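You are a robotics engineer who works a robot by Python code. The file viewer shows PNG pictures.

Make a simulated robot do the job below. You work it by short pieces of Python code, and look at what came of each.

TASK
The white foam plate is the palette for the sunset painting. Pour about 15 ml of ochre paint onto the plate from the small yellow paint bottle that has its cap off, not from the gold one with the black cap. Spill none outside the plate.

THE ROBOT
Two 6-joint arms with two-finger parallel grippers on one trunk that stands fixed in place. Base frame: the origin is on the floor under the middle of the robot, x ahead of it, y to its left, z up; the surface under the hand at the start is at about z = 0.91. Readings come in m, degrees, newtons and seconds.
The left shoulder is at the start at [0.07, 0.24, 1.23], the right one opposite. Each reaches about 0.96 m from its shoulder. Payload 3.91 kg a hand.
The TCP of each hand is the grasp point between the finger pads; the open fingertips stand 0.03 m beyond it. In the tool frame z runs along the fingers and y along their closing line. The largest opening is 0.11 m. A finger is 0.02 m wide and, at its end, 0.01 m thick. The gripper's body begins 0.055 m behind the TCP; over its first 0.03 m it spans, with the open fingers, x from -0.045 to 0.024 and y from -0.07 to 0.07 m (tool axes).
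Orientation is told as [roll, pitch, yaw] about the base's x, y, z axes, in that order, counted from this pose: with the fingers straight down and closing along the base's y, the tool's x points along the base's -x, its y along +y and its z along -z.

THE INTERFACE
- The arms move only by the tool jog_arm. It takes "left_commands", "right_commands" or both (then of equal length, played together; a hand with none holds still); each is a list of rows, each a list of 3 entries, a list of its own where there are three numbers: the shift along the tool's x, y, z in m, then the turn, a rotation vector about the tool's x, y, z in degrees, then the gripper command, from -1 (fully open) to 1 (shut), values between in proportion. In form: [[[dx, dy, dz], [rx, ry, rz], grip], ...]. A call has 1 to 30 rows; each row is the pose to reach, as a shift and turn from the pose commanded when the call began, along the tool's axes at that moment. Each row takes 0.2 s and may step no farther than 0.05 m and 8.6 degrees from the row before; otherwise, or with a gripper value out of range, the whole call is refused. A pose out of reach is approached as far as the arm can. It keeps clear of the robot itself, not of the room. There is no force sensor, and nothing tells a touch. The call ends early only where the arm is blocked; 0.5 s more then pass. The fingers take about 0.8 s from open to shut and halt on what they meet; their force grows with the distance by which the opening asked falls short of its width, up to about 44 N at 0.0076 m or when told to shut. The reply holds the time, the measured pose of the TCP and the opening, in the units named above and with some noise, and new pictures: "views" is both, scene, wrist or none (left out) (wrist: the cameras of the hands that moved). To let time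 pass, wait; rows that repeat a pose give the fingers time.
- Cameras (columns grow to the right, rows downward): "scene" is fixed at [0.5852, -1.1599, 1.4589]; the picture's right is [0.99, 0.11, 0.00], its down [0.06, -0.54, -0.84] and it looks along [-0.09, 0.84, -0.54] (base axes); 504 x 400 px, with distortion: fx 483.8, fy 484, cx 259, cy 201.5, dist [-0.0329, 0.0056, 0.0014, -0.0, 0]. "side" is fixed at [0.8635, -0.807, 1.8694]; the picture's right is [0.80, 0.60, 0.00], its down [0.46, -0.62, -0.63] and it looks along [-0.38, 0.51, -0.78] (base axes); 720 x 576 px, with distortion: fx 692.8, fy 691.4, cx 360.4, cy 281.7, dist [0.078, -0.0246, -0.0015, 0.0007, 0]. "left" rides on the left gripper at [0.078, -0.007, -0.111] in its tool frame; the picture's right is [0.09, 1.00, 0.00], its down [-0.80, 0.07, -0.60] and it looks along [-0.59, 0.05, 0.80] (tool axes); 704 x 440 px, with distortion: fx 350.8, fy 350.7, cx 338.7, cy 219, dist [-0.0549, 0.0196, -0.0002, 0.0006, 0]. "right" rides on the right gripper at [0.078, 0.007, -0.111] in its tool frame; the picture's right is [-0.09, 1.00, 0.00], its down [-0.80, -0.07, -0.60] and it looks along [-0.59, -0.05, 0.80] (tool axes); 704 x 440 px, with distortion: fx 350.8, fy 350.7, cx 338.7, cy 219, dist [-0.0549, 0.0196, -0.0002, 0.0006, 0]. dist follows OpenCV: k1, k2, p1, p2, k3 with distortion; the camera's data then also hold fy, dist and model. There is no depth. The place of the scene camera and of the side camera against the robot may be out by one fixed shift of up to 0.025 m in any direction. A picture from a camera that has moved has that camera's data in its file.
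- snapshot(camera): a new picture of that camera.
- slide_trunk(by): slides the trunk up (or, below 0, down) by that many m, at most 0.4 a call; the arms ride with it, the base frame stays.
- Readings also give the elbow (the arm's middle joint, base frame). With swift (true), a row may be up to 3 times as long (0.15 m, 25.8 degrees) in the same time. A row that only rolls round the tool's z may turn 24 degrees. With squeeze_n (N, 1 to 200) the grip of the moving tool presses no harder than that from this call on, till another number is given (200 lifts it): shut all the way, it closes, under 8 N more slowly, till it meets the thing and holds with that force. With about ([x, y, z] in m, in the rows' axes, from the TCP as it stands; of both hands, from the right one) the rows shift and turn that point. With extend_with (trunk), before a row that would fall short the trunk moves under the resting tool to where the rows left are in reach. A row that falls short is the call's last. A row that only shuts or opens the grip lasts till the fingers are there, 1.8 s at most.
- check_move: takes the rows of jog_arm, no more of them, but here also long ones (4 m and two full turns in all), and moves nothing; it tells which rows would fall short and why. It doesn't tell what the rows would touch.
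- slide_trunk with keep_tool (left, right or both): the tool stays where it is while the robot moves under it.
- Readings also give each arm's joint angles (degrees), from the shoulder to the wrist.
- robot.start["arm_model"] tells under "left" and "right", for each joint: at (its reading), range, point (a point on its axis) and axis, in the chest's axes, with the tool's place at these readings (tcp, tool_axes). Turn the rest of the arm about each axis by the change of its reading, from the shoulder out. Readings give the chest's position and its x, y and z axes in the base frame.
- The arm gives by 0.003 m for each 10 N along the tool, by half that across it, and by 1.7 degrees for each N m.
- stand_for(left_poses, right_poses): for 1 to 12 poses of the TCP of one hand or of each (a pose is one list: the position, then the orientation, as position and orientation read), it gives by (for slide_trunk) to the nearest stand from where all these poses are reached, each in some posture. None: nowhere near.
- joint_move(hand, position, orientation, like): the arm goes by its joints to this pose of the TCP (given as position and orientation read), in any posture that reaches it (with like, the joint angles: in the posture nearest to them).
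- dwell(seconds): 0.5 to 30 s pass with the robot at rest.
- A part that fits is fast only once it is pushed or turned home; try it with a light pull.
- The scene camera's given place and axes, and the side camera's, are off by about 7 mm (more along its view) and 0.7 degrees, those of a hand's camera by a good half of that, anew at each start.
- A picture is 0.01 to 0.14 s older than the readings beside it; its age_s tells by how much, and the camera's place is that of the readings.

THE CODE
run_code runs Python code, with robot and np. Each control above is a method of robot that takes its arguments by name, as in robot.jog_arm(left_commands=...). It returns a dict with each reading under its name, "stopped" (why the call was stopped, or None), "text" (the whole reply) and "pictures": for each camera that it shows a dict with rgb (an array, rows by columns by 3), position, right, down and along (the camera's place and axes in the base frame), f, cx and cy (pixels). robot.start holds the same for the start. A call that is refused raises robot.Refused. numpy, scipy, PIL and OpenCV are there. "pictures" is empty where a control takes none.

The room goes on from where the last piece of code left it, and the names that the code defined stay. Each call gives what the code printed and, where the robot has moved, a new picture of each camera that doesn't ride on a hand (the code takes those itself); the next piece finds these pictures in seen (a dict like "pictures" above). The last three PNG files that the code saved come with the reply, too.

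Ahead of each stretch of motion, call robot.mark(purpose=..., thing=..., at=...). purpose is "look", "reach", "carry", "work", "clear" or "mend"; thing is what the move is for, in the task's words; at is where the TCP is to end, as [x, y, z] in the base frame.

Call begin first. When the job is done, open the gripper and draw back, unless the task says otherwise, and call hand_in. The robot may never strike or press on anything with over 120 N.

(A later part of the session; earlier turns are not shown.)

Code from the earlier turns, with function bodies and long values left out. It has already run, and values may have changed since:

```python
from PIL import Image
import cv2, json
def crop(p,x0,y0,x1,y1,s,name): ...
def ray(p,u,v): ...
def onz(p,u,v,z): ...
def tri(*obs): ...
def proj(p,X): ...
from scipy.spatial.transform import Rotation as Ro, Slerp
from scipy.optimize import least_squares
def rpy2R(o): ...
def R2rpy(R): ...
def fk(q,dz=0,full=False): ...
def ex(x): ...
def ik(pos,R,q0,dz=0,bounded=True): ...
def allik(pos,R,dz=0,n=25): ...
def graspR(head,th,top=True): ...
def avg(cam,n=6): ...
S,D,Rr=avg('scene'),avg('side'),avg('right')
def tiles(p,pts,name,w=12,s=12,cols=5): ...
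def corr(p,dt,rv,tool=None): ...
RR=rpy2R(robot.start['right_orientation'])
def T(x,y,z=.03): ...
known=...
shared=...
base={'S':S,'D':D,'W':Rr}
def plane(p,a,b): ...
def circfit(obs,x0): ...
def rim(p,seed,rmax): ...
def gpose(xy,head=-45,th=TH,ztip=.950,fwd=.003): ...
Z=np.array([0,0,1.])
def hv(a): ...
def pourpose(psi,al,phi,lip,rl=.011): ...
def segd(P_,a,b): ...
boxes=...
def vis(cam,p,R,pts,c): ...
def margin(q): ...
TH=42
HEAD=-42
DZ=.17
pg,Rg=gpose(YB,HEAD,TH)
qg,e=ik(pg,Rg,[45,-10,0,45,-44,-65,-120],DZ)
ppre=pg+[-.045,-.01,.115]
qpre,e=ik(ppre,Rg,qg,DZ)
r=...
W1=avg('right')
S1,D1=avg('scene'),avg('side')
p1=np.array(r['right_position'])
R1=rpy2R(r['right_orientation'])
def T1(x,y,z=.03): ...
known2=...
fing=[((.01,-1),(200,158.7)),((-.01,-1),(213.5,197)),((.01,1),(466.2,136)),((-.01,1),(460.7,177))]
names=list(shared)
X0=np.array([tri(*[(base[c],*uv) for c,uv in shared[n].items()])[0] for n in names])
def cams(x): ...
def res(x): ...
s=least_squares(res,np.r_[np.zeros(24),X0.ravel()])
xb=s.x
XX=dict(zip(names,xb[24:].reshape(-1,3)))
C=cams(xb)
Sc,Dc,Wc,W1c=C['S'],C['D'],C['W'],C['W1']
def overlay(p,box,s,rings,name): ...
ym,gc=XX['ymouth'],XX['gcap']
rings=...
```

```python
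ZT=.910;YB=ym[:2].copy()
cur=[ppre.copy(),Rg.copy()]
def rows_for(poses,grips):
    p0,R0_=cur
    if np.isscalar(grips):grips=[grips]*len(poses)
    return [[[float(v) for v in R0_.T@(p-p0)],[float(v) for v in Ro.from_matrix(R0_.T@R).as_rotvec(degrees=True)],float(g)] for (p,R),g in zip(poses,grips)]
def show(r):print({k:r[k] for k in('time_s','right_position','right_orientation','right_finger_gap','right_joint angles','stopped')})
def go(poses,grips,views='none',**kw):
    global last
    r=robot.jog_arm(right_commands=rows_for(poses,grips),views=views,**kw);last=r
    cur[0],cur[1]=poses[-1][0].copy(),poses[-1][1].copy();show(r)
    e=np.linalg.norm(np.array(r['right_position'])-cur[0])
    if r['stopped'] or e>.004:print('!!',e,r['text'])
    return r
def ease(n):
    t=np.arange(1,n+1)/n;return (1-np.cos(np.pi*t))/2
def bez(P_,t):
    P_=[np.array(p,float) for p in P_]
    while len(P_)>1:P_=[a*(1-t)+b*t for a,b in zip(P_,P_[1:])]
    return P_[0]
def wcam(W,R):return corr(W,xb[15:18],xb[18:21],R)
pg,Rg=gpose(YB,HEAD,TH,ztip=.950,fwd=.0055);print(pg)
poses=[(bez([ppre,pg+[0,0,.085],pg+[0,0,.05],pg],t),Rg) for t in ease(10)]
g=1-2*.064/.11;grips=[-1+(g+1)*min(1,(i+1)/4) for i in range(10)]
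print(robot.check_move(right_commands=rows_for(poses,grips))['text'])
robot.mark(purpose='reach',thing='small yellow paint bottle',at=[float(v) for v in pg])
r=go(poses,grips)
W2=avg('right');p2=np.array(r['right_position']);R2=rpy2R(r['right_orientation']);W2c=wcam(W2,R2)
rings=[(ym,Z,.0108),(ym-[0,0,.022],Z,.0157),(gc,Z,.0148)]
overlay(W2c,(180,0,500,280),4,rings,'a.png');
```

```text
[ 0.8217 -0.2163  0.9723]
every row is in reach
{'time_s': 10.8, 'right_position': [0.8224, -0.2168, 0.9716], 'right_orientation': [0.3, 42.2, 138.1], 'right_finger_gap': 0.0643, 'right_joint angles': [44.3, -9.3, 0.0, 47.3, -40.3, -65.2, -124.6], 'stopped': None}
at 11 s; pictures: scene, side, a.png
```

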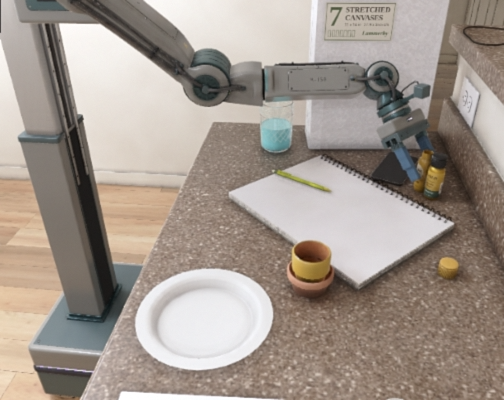

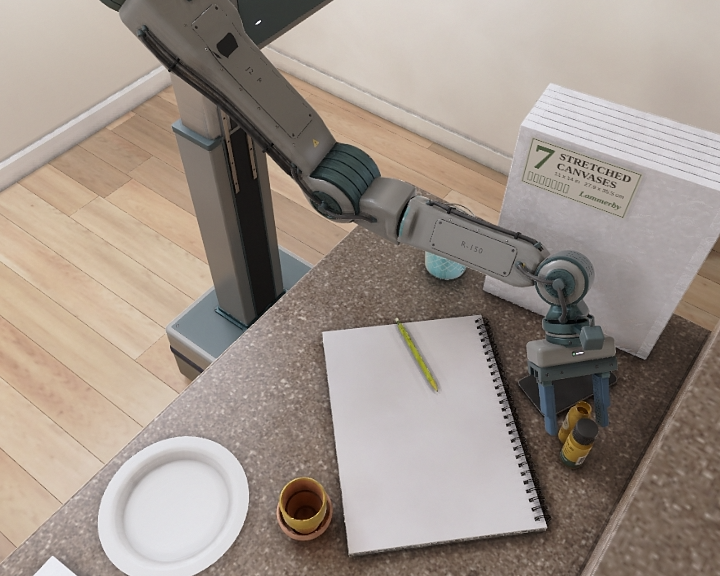

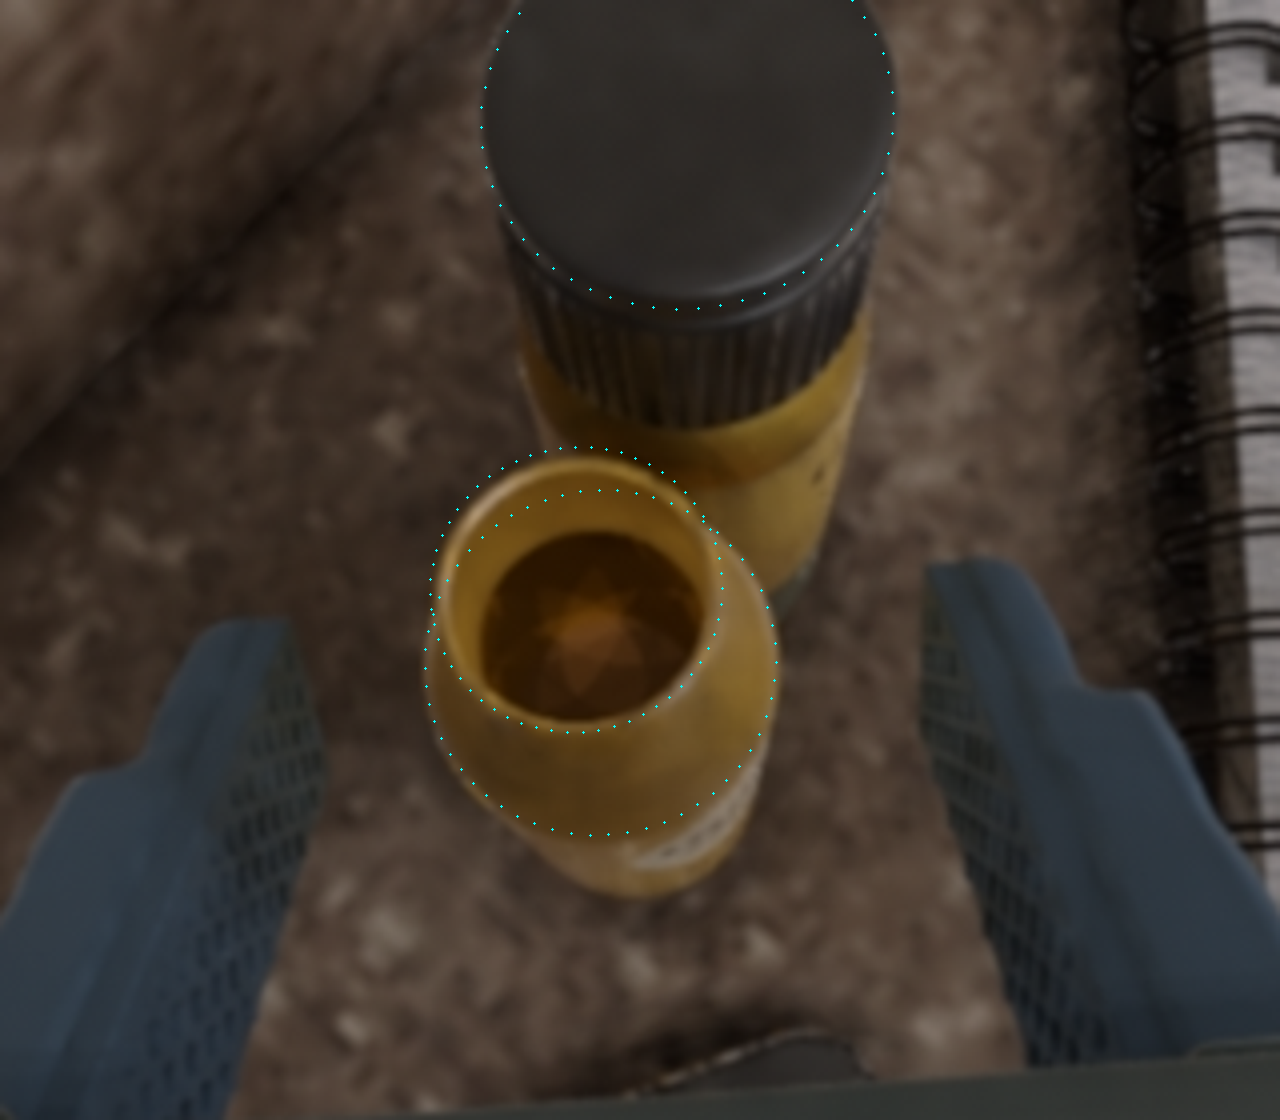

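```python
W2=avg('right',16);W2c=wcam(W2,R2)
def enh(p,box,s,lo_=0,hi_=110,g=1.):
    q=dict(p);q['rgb']=(np.clip((p['rgb'].astype(float)-lo_)/(hi_-lo_),0,1)**g*255).astype(np.uint8);return q
box=(284,106,368,190)
im=overlay(enh(W2c,box,12),box,12,[],'a.png')
q=dict(W2c);b=W2['rgb'][...,2].astype(float);q['rgb']=np.repeat(np.clip(b*7,0,255).astype(np.uint8)[...,None],3,2)
overlay(q,box,12,[(ym-[0,0,d],Z,.0147) for d in(.03,.04,.05,.06)],'b.png');
```

```text
at 11 s; pictures: a.png, b.png
```

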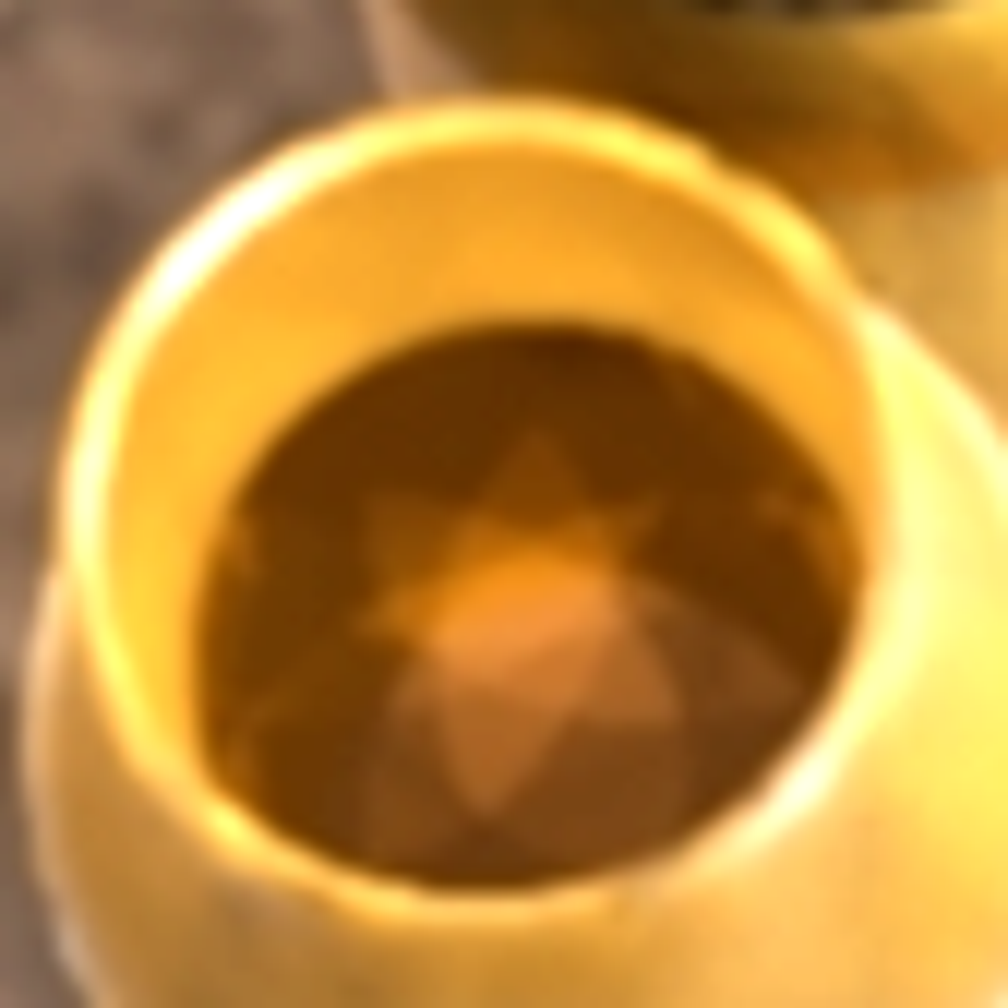

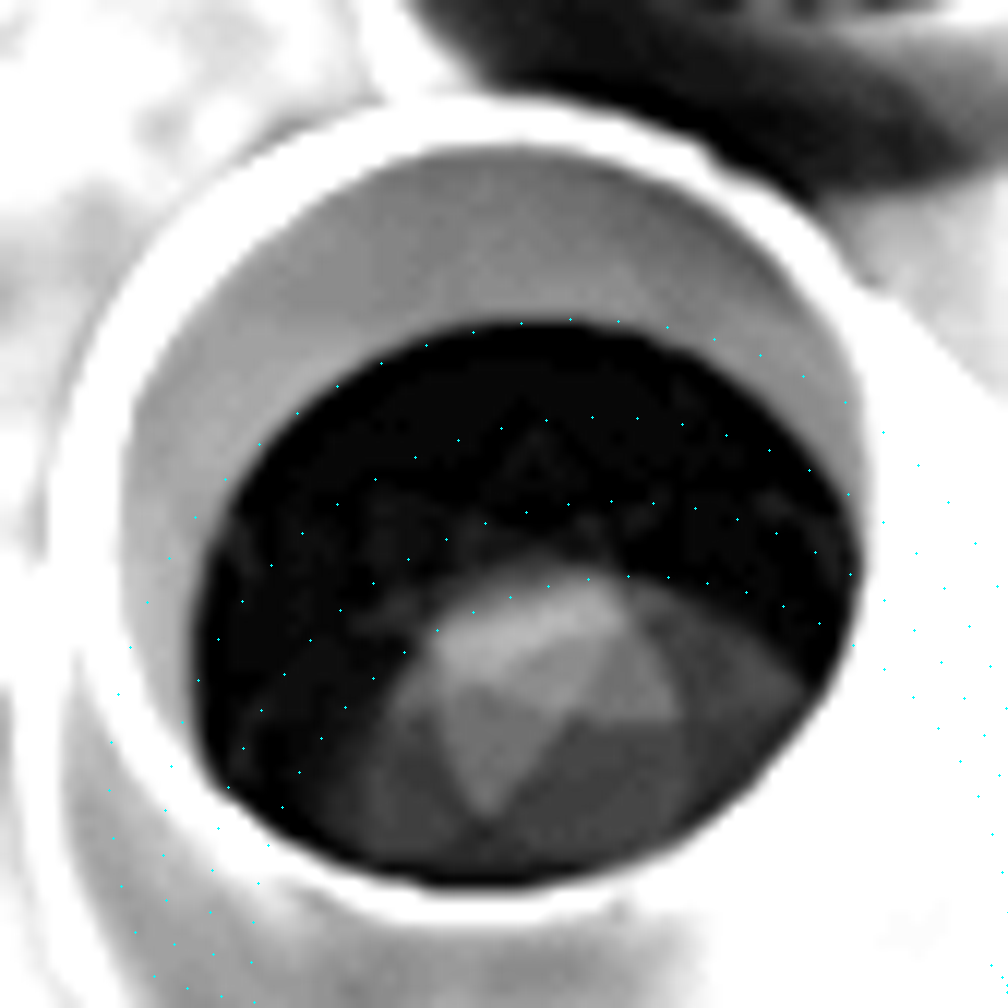

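```python
print(tri((W1c,281,159.75),(W2c,328.1,155.5)),tri((W1c,281,159.75),(W2c,328.1,155.5),(Dc,581.25,411.3)))
print('mouth',tri((W1c,278.5,156),(W2c,284+480/12-.5,106+510/12-.5)),ym)
for d in(.02,.025,.03,.04):print(d,onz(W1c,281,159.75,ym[2]-d)-ym,onz(W2c,328.1,155.5,ym[2]-d)-ym,onz(Dc,581.25,411.3,ym[2]-d)-ym)
overlay(enh(W1c,0,0,0,110),(258,136,300,178),20,[],'a.png');overlay(enh(dict(Dc,rgb=D1['rgb']),0,0,0,130),(572,396,596,420),30,[],'b.png');
```

```text
(array([ 0.83  , -0.2253,  0.9989]), [np.float64(0.0002), np.float64(0.0002)]) (array([ 0.8326, -0.2263,  0.9894]), [np.float64(0.001), np.float64(0.0004), np.float64(0.0006)])
mouth (array([ 0.8323, -0.2258,  1.0005]), [np.float64(0.0003), np.float64(0.0003)]) [ 0.8326 -0.226   0.9998]
0.02 [ 0.0042 -0.     -0.02  ] [ 0.0021 -0.0018 -0.02  ] [-0.0008  0.0055 -0.02  ]
0.025 [ 0.006  -0.0002 -0.025 ] [ 0.0034 -0.0025 -0.025 ] [-0.0011  0.0088 -0.025 ]
0.03 [ 0.0077 -0.0003 -0.03  ] [ 0.0047 -0.0032 -0.03  ] [-0.0013  0.012  -0.03  ]
0.04 [ 0.0112 -0.0007 -0.04  ] [ 0.0072 -0.0046 -0.04  ] [-0.0018  0.0185 -0.04  ]
at 11 s; pictures: a.png, b.png
```

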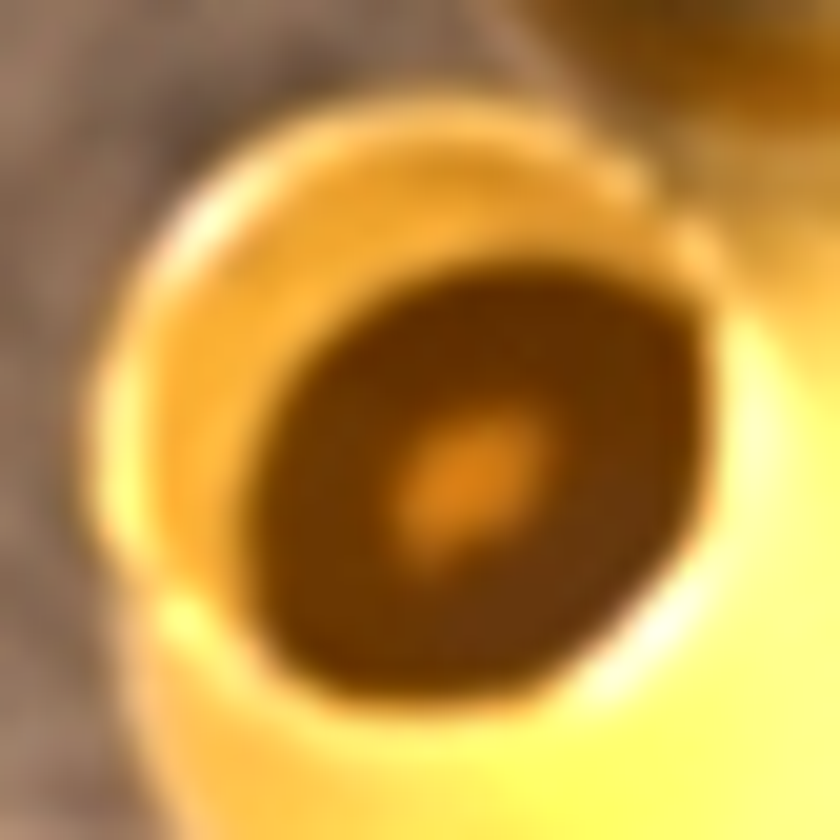

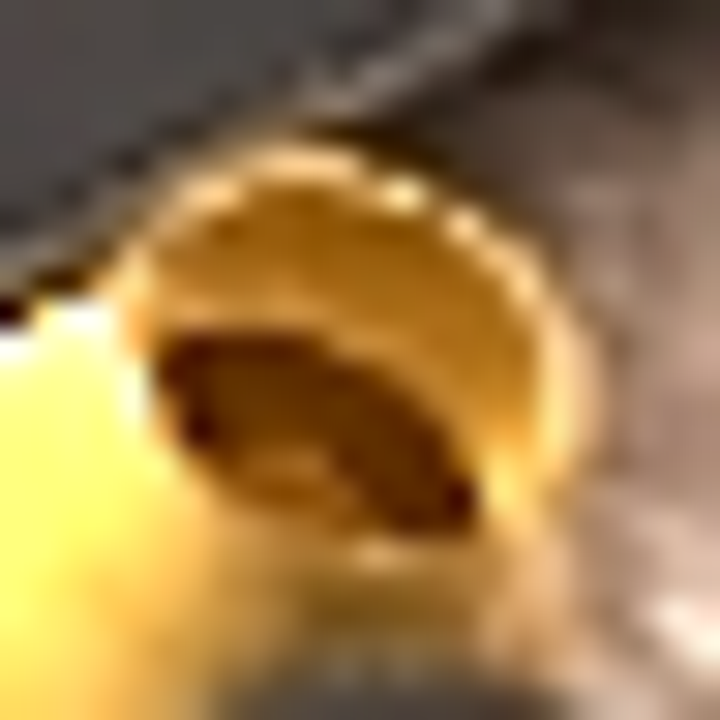

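```python
def avgf(cam,n=16):
    ps=[robot.snapshot(camera=cam)['pictures'][cam] for i in range(n)]
    p=dict(ps[-1]);p['f32']=np.mean([q['rgb'].astype(float) for q in ps],0);p['rgb']=p['f32'].round().astype(np.uint8)
    for k in ('position','right','down','along'): p[k]=np.mean([q[k] for q in ps],0)
    return p
W2=avgf('right',24);W2c=wcam(W2,R2)
def ratio(p,ch=2,a=0,b=.3):
    f=p.get('f32',p['rgb'].astype(float));q=dict(p);v=(f[...,ch]/(f[...,0]+1e-3)-a)/(b-a)
    q['rgb']=np.repeat(np.clip(v*255,0,255).astype(np.uint8)[...,None],3,2);return q
rg=[(ym-[0,0,d],Z,.0147) for d in(.04,.05,.06)]
overlay(ratio(W2c),box,12,rg,'a.png');overlay(ratio(W2c,1,.45,.65),box,12,rg,'b.png');overlay(ratio(W1c),(258,136,300,178),20,rg,'c.png');
print(W2['f32'][136:180:3,330].round(1))
```

```text
[[ 37.8  18.2   0.2]
 [ 42.4  21.6   1. ]
 [ 46.9  24.1   0.9]
 [ 52.5  27.5   1.3]
 [ 57.6  29.9   0. ]
 [ 80.9  45.    2.9]
 [103.7  62.   14.8]
 [103.4  63.1  25.2]
 [ 89.3  52.4  19.4]
 [ 85.8  51.3  20.8]
 [ 69.4  40.1  14.7]
 [ 56.5  31.8   9.5]
 [ 52.6  29.5   8.8]
 [ 52.6  29.9   9. ]
 [ 49.6  26.9   3. ]]
at 11 s; pictures: a.png, b.png, c.png
```

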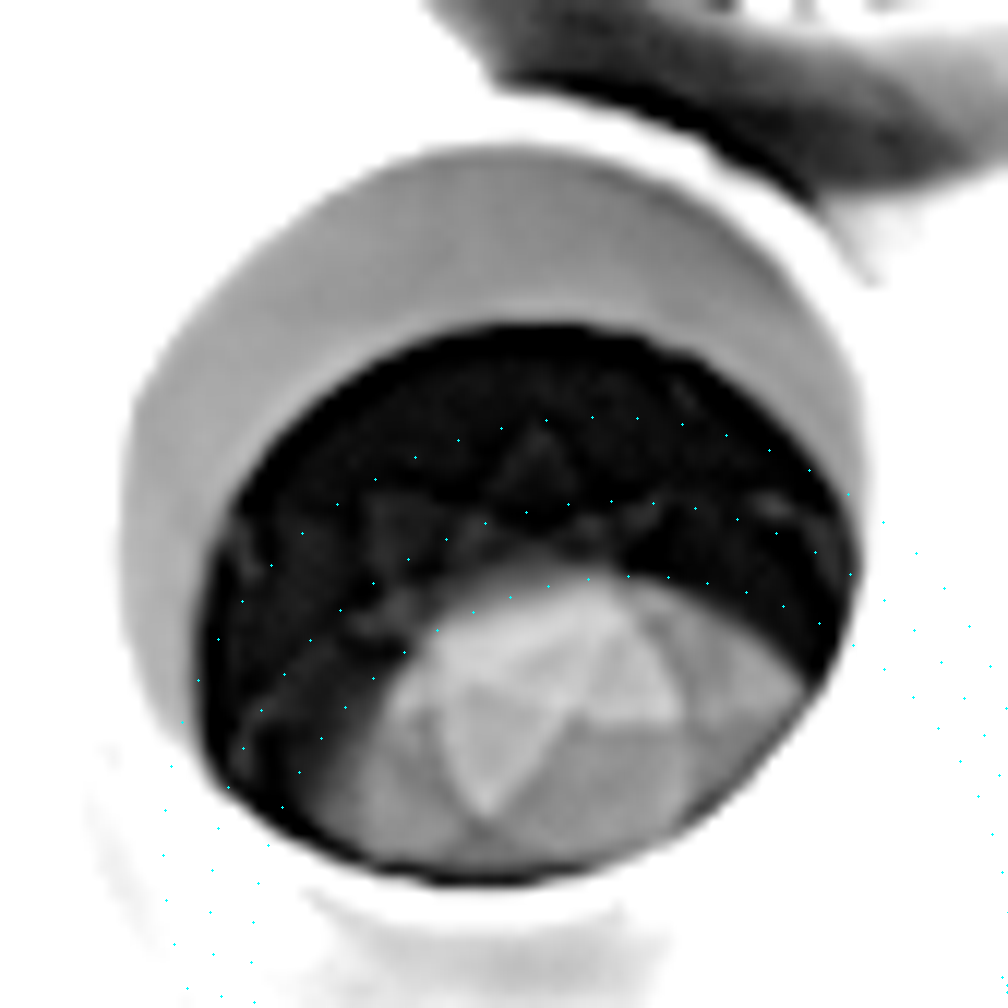

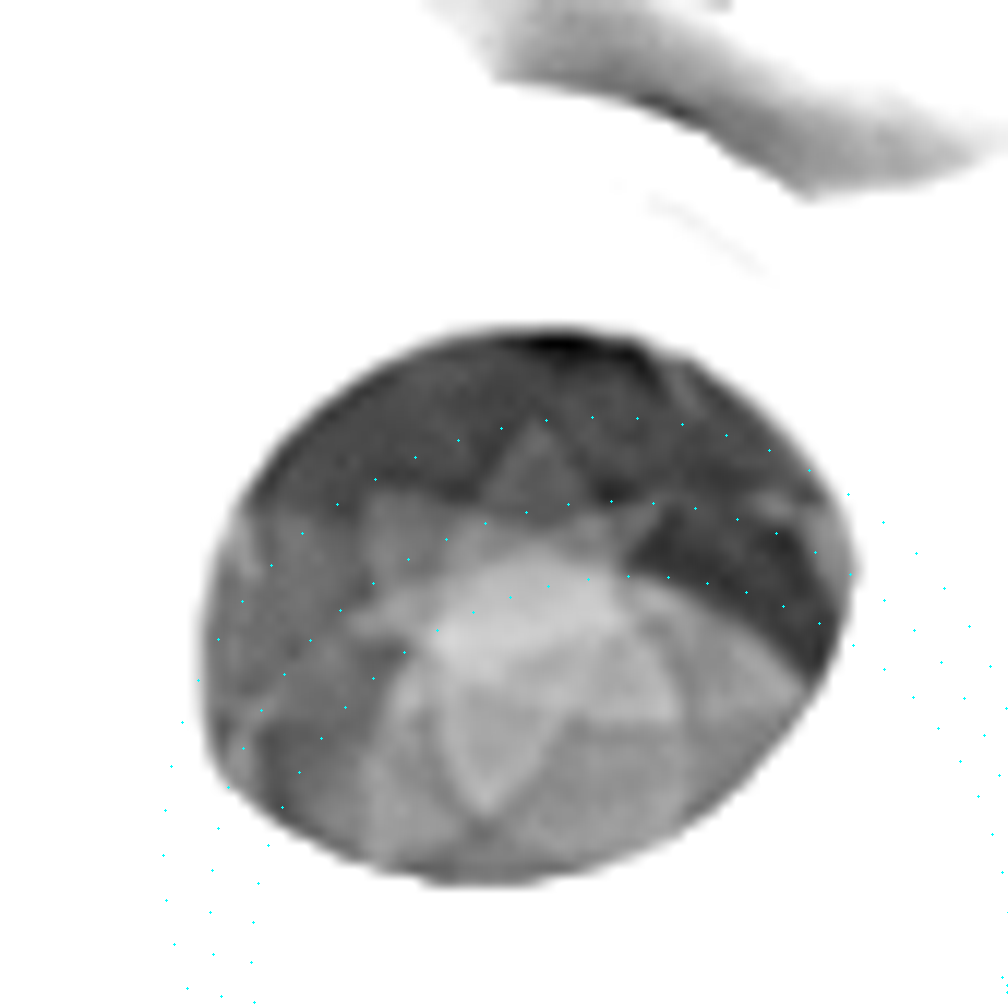

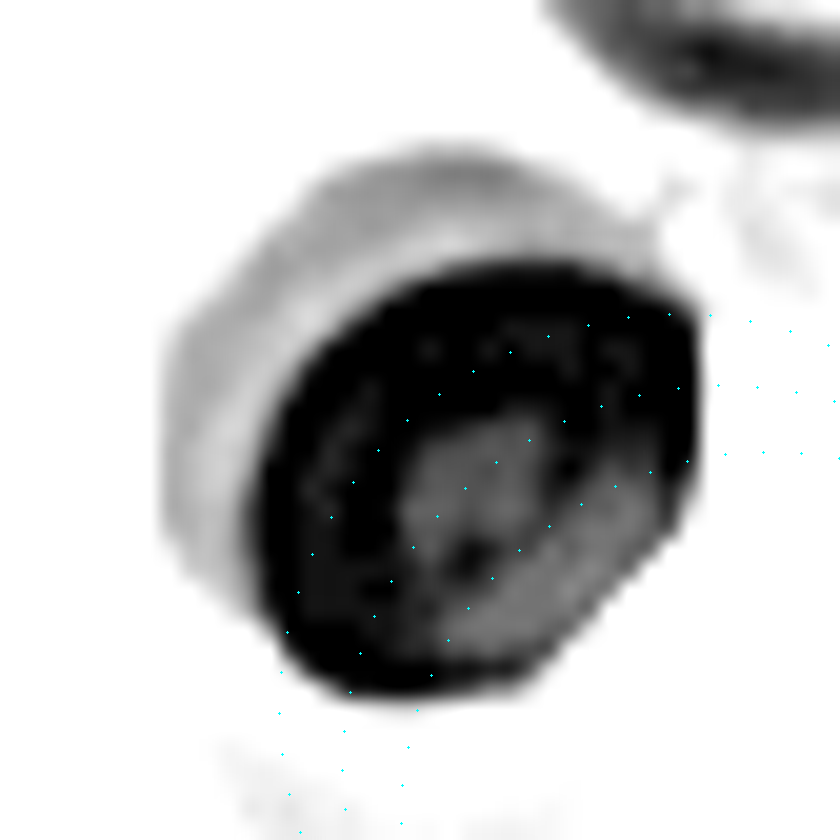

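```python
robot.mark(purpose='reach',thing='small yellow paint bottle',at=[float(v) for v in pg])
r=go([(pg,Rg)],1,squeeze_n=15)
W3=avgf('right',10);p3=np.array(r['right_position']);R3=rpy2R(r['right_orientation']);W3c=wcam(W3,R3)
print(robot.snapshot(camera='right').keys())
overlay(W3c,(180,0,500,280),4,rings,'a.png');
```

```text
{'time_s': 13.8, 'right_position': [0.8226, -0.217, 0.9718], 'right_orientation': [0.1, 41.9, 137.9], 'right_finger_gap': 0.0298, 'right_joint angles': [44.4, -9.2, 0.0, 47.2, -39.8, -65.3, -124.6], 'stopped': None}
dict_keys(['stopped', 'text', 'taken', 'pictures'])
at 14 s; pictures: scene, side, a.png
```

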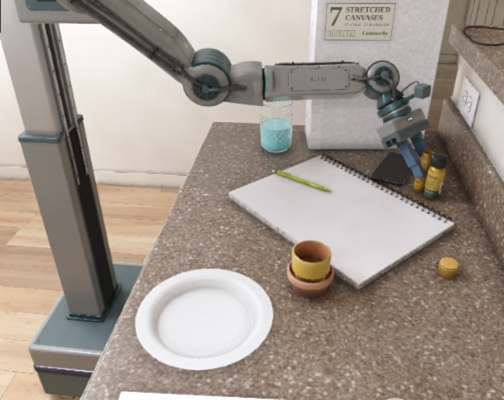

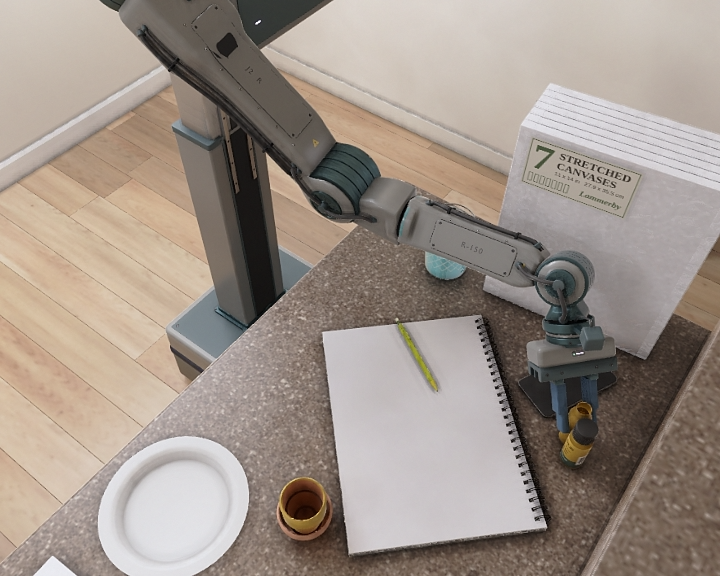

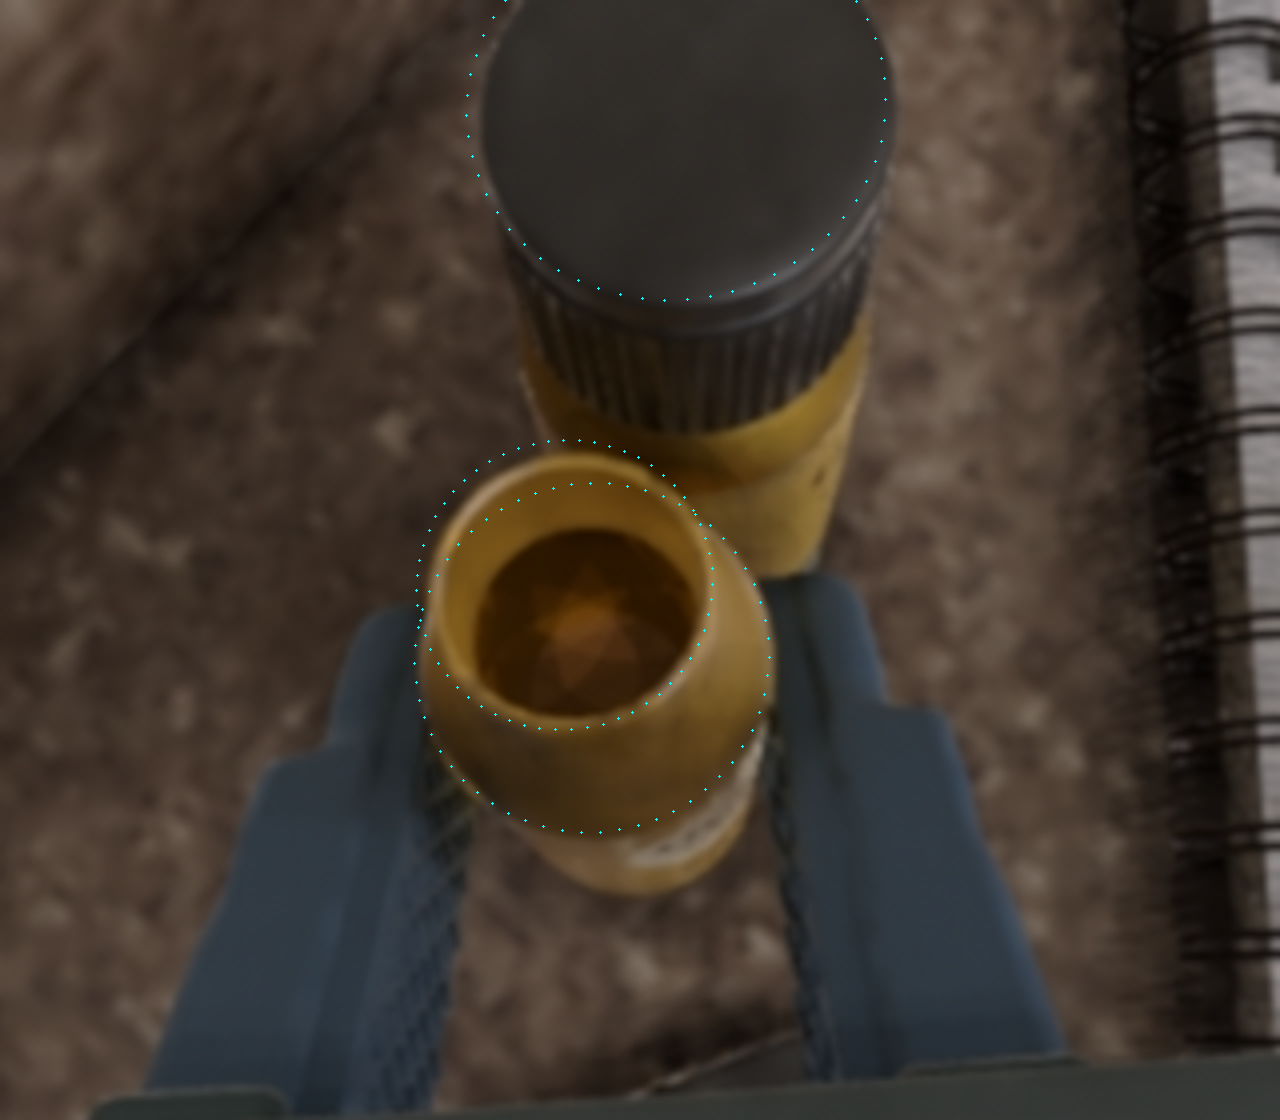

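```python
obs=rim(Sc,(204,318),78)+rim(Dc,(174,510),92)+[o for o in rim(Wc,(236,100),100) if not(o[1]<220 and o[2]>150)]
PL,e=circfit(obs,[.44,-.65,.925,.09]);print('plate rim',PL,e)
pm=(p2+p3)/2;mouthT=Rg.T@(ym-pm);axT=Rg.T@Z;print(mouthT,axT)
cp=np.r_[PL[:2],ZT+.003]
PSI,AL=-85,-20
def lipz(phi):  # keeps the bottle's foot about 2 cm above the plate's rim
    return max(PL[2]+.014+.09*np.cos(np.radians(phi))+.005*np.sin(np.radians(phi)),ZT+.046)
def pp(phi):return pourpose(PSI,AL,phi,np.r_[cp[:2]-.004*hv(PSI+AL)[:2],lipz(phi)],.0105)
def lowest(p,R):return min((p+R@np.array([x,y,z]))[2] for l,h in boxes for x in(l[0],h[0]) for y in(l[1],h[1]) for z in(l[2],h[2]))
q=np.array([-10,60,0,95,50,-70,-85.])
for phi in(30,40,50,60,70,80,90,100,110):
    p,R=pp(phi);q,e=ik(p,R,q,DZ);print(phi,p,q.round(0),round(e,4),'lipz %.3f low %.3f'%(lipz(phi),lowest(p,R)),vis(Sc,p,R,fk(q,DZ,True)[2],cp),vis(Dc,p,R,fk(q,DZ,True)[2],cp))
def sm(t):t=np.clip(t,0,1);return t*t*(3-2*t)
def carry(n=28,phiE=40):
    pe,Re=pp(phiE);m0=pg+Rg@mouthT;m1=pe+Re@mouthT
    ctrl=[m0,m0+[-.012,.006,.07],m0+[-.06,0,.16],[.62,-.42,1.15],[.48,-.60,1.14],m1+[0.005,.01,.05],m1]
    out=[]
    for t in ease(n):
        psi=HEAD+(PSI-HEAD)*sm((t-.15)/.65);phi=phiE*sm((t-.72)/.28)
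        R=Ro.from_rotvec(np.cross(Z,hv(PSI+AL))*np.radians(phi)).as_matrix()@graspR(psi,TH)
        out.append((bez(ctrl,t)-R@mouthT,R))
    return out
cposes=carry(30);q=qg.copy();pv=(pg,Rg)
for p,R in cposes:
    q,e=ik(p,R,q,DZ);b=p+R@(mouthT-.09*axT);pts=fk(q,DZ,True)[2]
    print(b.round(3),'tilt %.0f'%np.degrees(np.arccos(min(1,(R@axT)[2]))),q.round(0),round(e,3),'step %.3f %.1f'%(np.linalg.norm(p-pv[0]),np.degrees(Ro.from_matrix(R@pv[1].T).magnitude())),'wr',pts[5].round(2),'el',pts[3].round(2));pv=(p,R)
print(robot.check_move(right_commands=rows_for(cposes,1))['text'])
```

```text
plate rim [ 0.4497 -0.65    0.9288  0.1004] 0.0010447164912824464
[ 0.0289  0.0001 -0.0118] [ 0.6691  0.     -0.7431]
30 [ 0.4551 -0.6119  1.0106] [ -8.  65.   0. 100.  49. -79. -80.] 0.0 lipz 1.023 low 0.975 1.0 1.0
40 [ 0.4555 -0.6103  1.0084] [-12.  70.   0.  98.  63. -69. -82.] 0.0 lipz 1.015 low 0.973 1.0 1.0
50 [ 0.4557 -0.6097  1.0042] [-15.  73.   0.  94.  78. -60. -87.] 0.0 lipz 1.004 low 0.967 1.0 1.0
60 [ 0.4556 -0.6102  0.9982] [-16.  73.   0.  89.  92. -56. -97.] 0.0 lipz 0.992 low 0.960 1.0 1.0
70 [ 0.4551 -0.6117  0.9905] [ -15.   71.    0.   83.  105.  -58. -108.] 0.0 lipz 0.978 low 0.952 1.0 0.8823529411764706
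80 [ 0.4545 -0.6143  0.9814] [ -12.   67.    0.   75.  114.  -63. -117.] 0.0 lipz 0.963 low 0.944 1.0 0.7058823529411765
90 [ 0.4535 -0.6178  0.9793] [  -8.   63.    0.   68.  122.  -70. -123.] 0.0 lipz 0.956 low 0.944 1.0 0.6470588235294118
100 [ 0.4524 -0.6221  0.9838] [  -4.   60.    0.   60.  128.  -78. -127.] 0.0 lipz 0.956 low 0.952 0.9411764705882353 0.7058823529411765
110 [ 0.451  -0.6271  0.9875] [   1.   57.    0.   52.  133.  -87. -129.] 0.0 lipz 0.956 low 0.960 0.5882352941176471 0.8235294117647058
[ 0.832 -0.225  0.911] tilt 0 [  45.   -9.    0.   46.  -40.  -65. -124.] 0.0 step 0.001 0.0 wr [ 0.73 -0.13  1.11] el [ 0.37 -0.17  1.13]
[ 0.831 -0.225  0.915] tilt 0 [  45.   -9.    0.   47.  -40.  -65. -125.] 0.0 step 0.004 0.0 wr [ 0.73 -0.13  1.12] el [ 0.37 -0.17  1.13]
[ 0.83  -0.225  0.921] tilt 0 [  45.   -9.    0.   48.  -40.  -66. -125.] 0.0 step 0.006 0.0 wr [ 0.73 -0.13  1.12] el [ 0.37 -0.17  1.13]
[ 0.828 -0.224  0.929] tilt 0 [  44.  -10.    0.   50.  -40.  -67. -126.] 0.0 step 0.008 0.0 wr [ 0.72 -0.13  1.13] el [ 0.36 -0.17  1.12]
[ 0.824 -0.225  0.939] tilt 0 [  44.  -10.    0.   53.  -39.  -69. -128.] 0.0 step 0.011 0.0 wr [ 0.72 -0.13  1.14] el [ 0.36 -0.17  1.12]
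[ 0.819 -0.226  0.951] tilt 0 [  43.  -10.    0.   56.  -39.  -71. -130.] 0.0 step 0.013 0.0 wr [ 0.71 -0.13  1.15] el [ 0.36 -0.17  1.12]
[ 0.811 -0.23   0.965] tilt 0 [  42.  -10.    0.   60.  -38.  -73. -132.] 0.0 step 0.016 0.0 wr [ 0.71 -0.14  1.17] el [ 0.35 -0.17  1.11]
[ 0.801 -0.236  0.979] tilt 0 [  40.  -10.    0.   65.  -38.  -76. -134.] 0.0 step 0.019 0.1 wr [ 0.7  -0.14  1.18] el [ 0.35 -0.17  1.1 ]
[ 0.787 -0.247  0.994] tilt 0 [  39.   -9.    0.   70.  -37.  -79. -136.] 0.0 step 0.023 0.8 wr [ 0.68 -0.15  1.2 ] el [ 0.34 -0.17  1.1 ]
[ 0.768 -0.263  1.007] tilt 0 [  37.   -8.    0.   76.  -37.  -83. -137.] 0.0 step 0.027 1.8 wr [ 0.67 -0.16  1.21] el [ 0.33 -0.18  1.09]
[ 0.746 -0.285  1.019] tilt 0 [  35.   -7.    0.   81.  -37.  -86. -138.] 0.0 step 0.033 2.8 wr [ 0.65 -0.18  1.22] el [ 0.32 -0.19  1.08]
[ 0.72  -0.312  1.029] tilt 0 [  33.   -5.    0.   87.  -36.  -91. -137.] 0.0 step 0.038 3.8 wr [ 0.63 -0.2   1.23] el [ 0.31 -0.21  1.07]
[ 0.691 -0.344  1.036] tilt 0 [  31.   -2.    0.   92.  -35.  -95. -136.] 0.0 step 0.043 4.5 wr [ 0.61 -0.23  1.24] el [ 0.3  -0.23  1.06]
[ 0.659 -0.38   1.04 ] tilt 0 [  29.    3.    0.   96.  -34. -100. -134.] 0.0 step 0.047 5.0 wr [ 0.59 -0.26  1.24] el [ 0.29 -0.26  1.05]
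[ 0.627 -0.418  1.041] tilt 0 [  27.    8.    0.  100.  -31. -104. -130.] 0.0 step 0.049 5.2 wr [ 0.57 -0.29  1.24] el [ 0.27 -0.3   1.05]
[ 0.595 -0.456  1.039] tilt 0 [  24.   14.    0.  103.  -27. -107. -125.] 0.0 step 0.049 5.0 wr [ 0.55 -0.32  1.24] el [ 0.25 -0.34  1.04]
[ 0.565 -0.493  1.034] tilt 0 [  21.   20.    0.  105.  -22. -110. -120.] 0.0 step 0.047 4.6 wr [ 0.53 -0.36  1.24] el [ 0.22 -0.38  1.05]
[ 0.539 -0.526  1.026] tilt 0 [  18.   27.    0.  106.  -16. -111. -114.] 0.0 step 0.043 3.9 wr [ 0.51 -0.39  1.23] el [ 0.2  -0.42  1.06]
[ 0.516 -0.555  1.017] tilt 0 [  14.   32.    0.  106.  -10. -111. -108.] 0.0 step 0.038 2.9 wr [ 0.5  -0.42  1.22] el [ 0.17 -0.46  1.07]
[ 0.497 -0.577  1.006] tilt 1 [  11.   38.    0.  106.   -3. -110. -102.] 0.0 step 0.031 2.2 wr [ 0.48 -0.44  1.21] el [ 0.15 -0.49  1.09]
[ 0.485 -0.587  0.995] tilt 7 [   7.   45.    0.  106.   10. -107.  -94.] 0.0 step 0.023 5.7 wr [ 0.47 -0.47  1.21] el [ 0.12 -0.53  1.11]
[ 0.478 -0.59   0.986] tilt 15 [   3.   52.    0.  106.   25. -100.  -86.] 0.0 step 0.017 7.7 wr [ 0.45 -0.5   1.22] el [ 0.1  -0.56  1.15]
[ 0.473 -0.588  0.979] tilt 22 [ -1.  59.   0. 104.  38. -92. -81.] 0.0 step 0.013 7.9 wr [ 0.44 -0.53  1.22] el [ 0.08 -0.59  1.19]
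[ 0.471 -0.586  0.973] tilt 29 [ -6.  65.   0. 103.  49. -83. -79.] 0.0 step 0.010 6.7 wr [ 0.43 -0.56  1.21] el [ 0.07 -0.61  1.22]
[ 0.47  -0.583  0.968] tilt 34 [ -9.  68.   0. 101.  56. -76. -79.] 0.0 step 0.008 5.0 wr [ 0.42 -0.58  1.21] el [ 0.07 -0.62  1.25]
[ 0.469 -0.582  0.964] tilt 37 [-11.  70.   0.  99.  60. -72. -80.] 0.0 step 0.007 3.2 wr [ 0.42 -0.59  1.21] el [ 0.06 -0.62  1.26]
[ 0.468 -0.582  0.959] tilt 39 [-11.  70.   0.  98.  62. -70. -81.] 0.0 step 0.005 1.7 wr [ 0.42 -0.59  1.2 ] el [ 0.06 -0.63  1.26]
[ 0.468 -0.582  0.956] tilt 40 [-12.  70.   0.  98.  63. -69. -81.] 0.0 step 0.004 0.7 wr [ 0.41 -0.6   1.2 ] el [ 0.06 -0.63  1.26]
[ 0.468 -0.582  0.954] tilt 40 [-12.  70.   0.  98.  63. -69. -81.] 0.0 step 0.002 0.2 wr [ 0.41 -0.6   1.19] el [ 0.06 -0.62  1.26]
[ 0.468 -0.582  0.953] tilt 40 [-12.  70.   0.  98.  63. -69. -82.] 0.0 step 0.001 0.0 wr [ 0.41 -0.6   1.19] el [ 0.06 -0.62  1.26]
every row is in reach
at 14 s; pictures: scene, side
```

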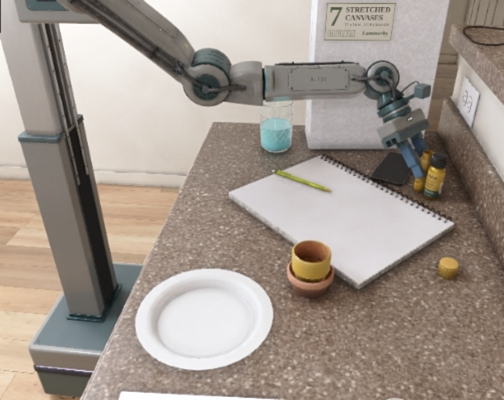

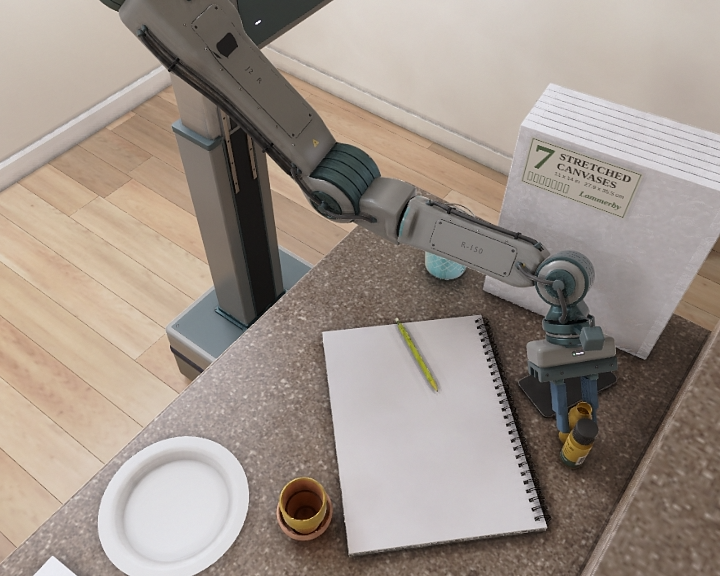

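```python
def carry(n=30,phiE=40):
    pe,Re=pp(phiE);m0=pg+Rg@mouthT;m1=pe+Re@mouthT
    ctrl=[m0,m0+[-.012,.006,.07],m0+[-.06,0,.15],[.62,-.42,1.14],[.48,-.60,1.13],m1+[0.005,.01,.05],m1]
    out=[]
    for t in ease(n):
        psi=HEAD+(PSI-HEAD)*sm((t-.22)/.7);phi=phiE*sm((t-.70)/.30)
        R=Ro.from_rotvec(np.cross(Z,hv(PSI+AL))*np.radians(phi)).as_matrix()@graspR(psi,TH)
        out.append((bez(ctrl,t)-R@mouthT,R))
    return out
cposes=carry(30);q=qg.copy();pv=(pg,Rg);qs=[];st=[]
for p,R in cposes:
    q,e=ik(p,R,q,DZ);qs.append(q);st.append([np.linalg.norm(p-pv[0]),np.degrees(Ro.from_matrix(R@pv[1].T).magnitude()),e]);pv=(p,R)
print(np.min(qs,0),np.max(st,0))
cm=robot.check_move(right_commands=rows_for(cposes,1))['text'];print(cm)
def look(name='a.png',n=6):
    global Wn,Wnc,Sn,Dn
    Wn=avgf('right',n);Wnc=wcam(Wn,cur[1])
    a=np.array(Image.fromarray(Wn['rgb']).crop((130,0,530,290)).resize((1200,870),Image.BICUBIC))
    Image.fromarray(a).save(name)
if 'every row' in cm and np.max(st,0)[0]<.05 and np.max(st,0)[1]<8.6:
    robot.mark(purpose='carry',thing='small yellow paint bottle',at=[float(v) for v in cposes[-1][0]])
    r=go(cposes,1);PHI=40
    look();overlay(enh(Wnc,box,12,0,140),box,10,[],'b.png');overlay(ratio(Wnc),box,10,[],'c.png');
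```

```text
[ -11.7351   -9.8292    0.       45.7193  -40.1637 -106.6942 -141.7509] [0.0489 7.8595 0.    ]
every row is in reach
{'time_s': 20.1, 'right_position': [0.4561, -0.6129, 1.0078], 'right_orientation': [-12.6, 3.8, 89.8], 'right_finger_gap': 0.0293, 'right_joint angles': [-13.0, 71.2, 0.0, 98.1, 63.6, -67.8, -80.6], 'stopped': None}
at 22 s; pictures: scene, side, a.png, b.png, c.png
```

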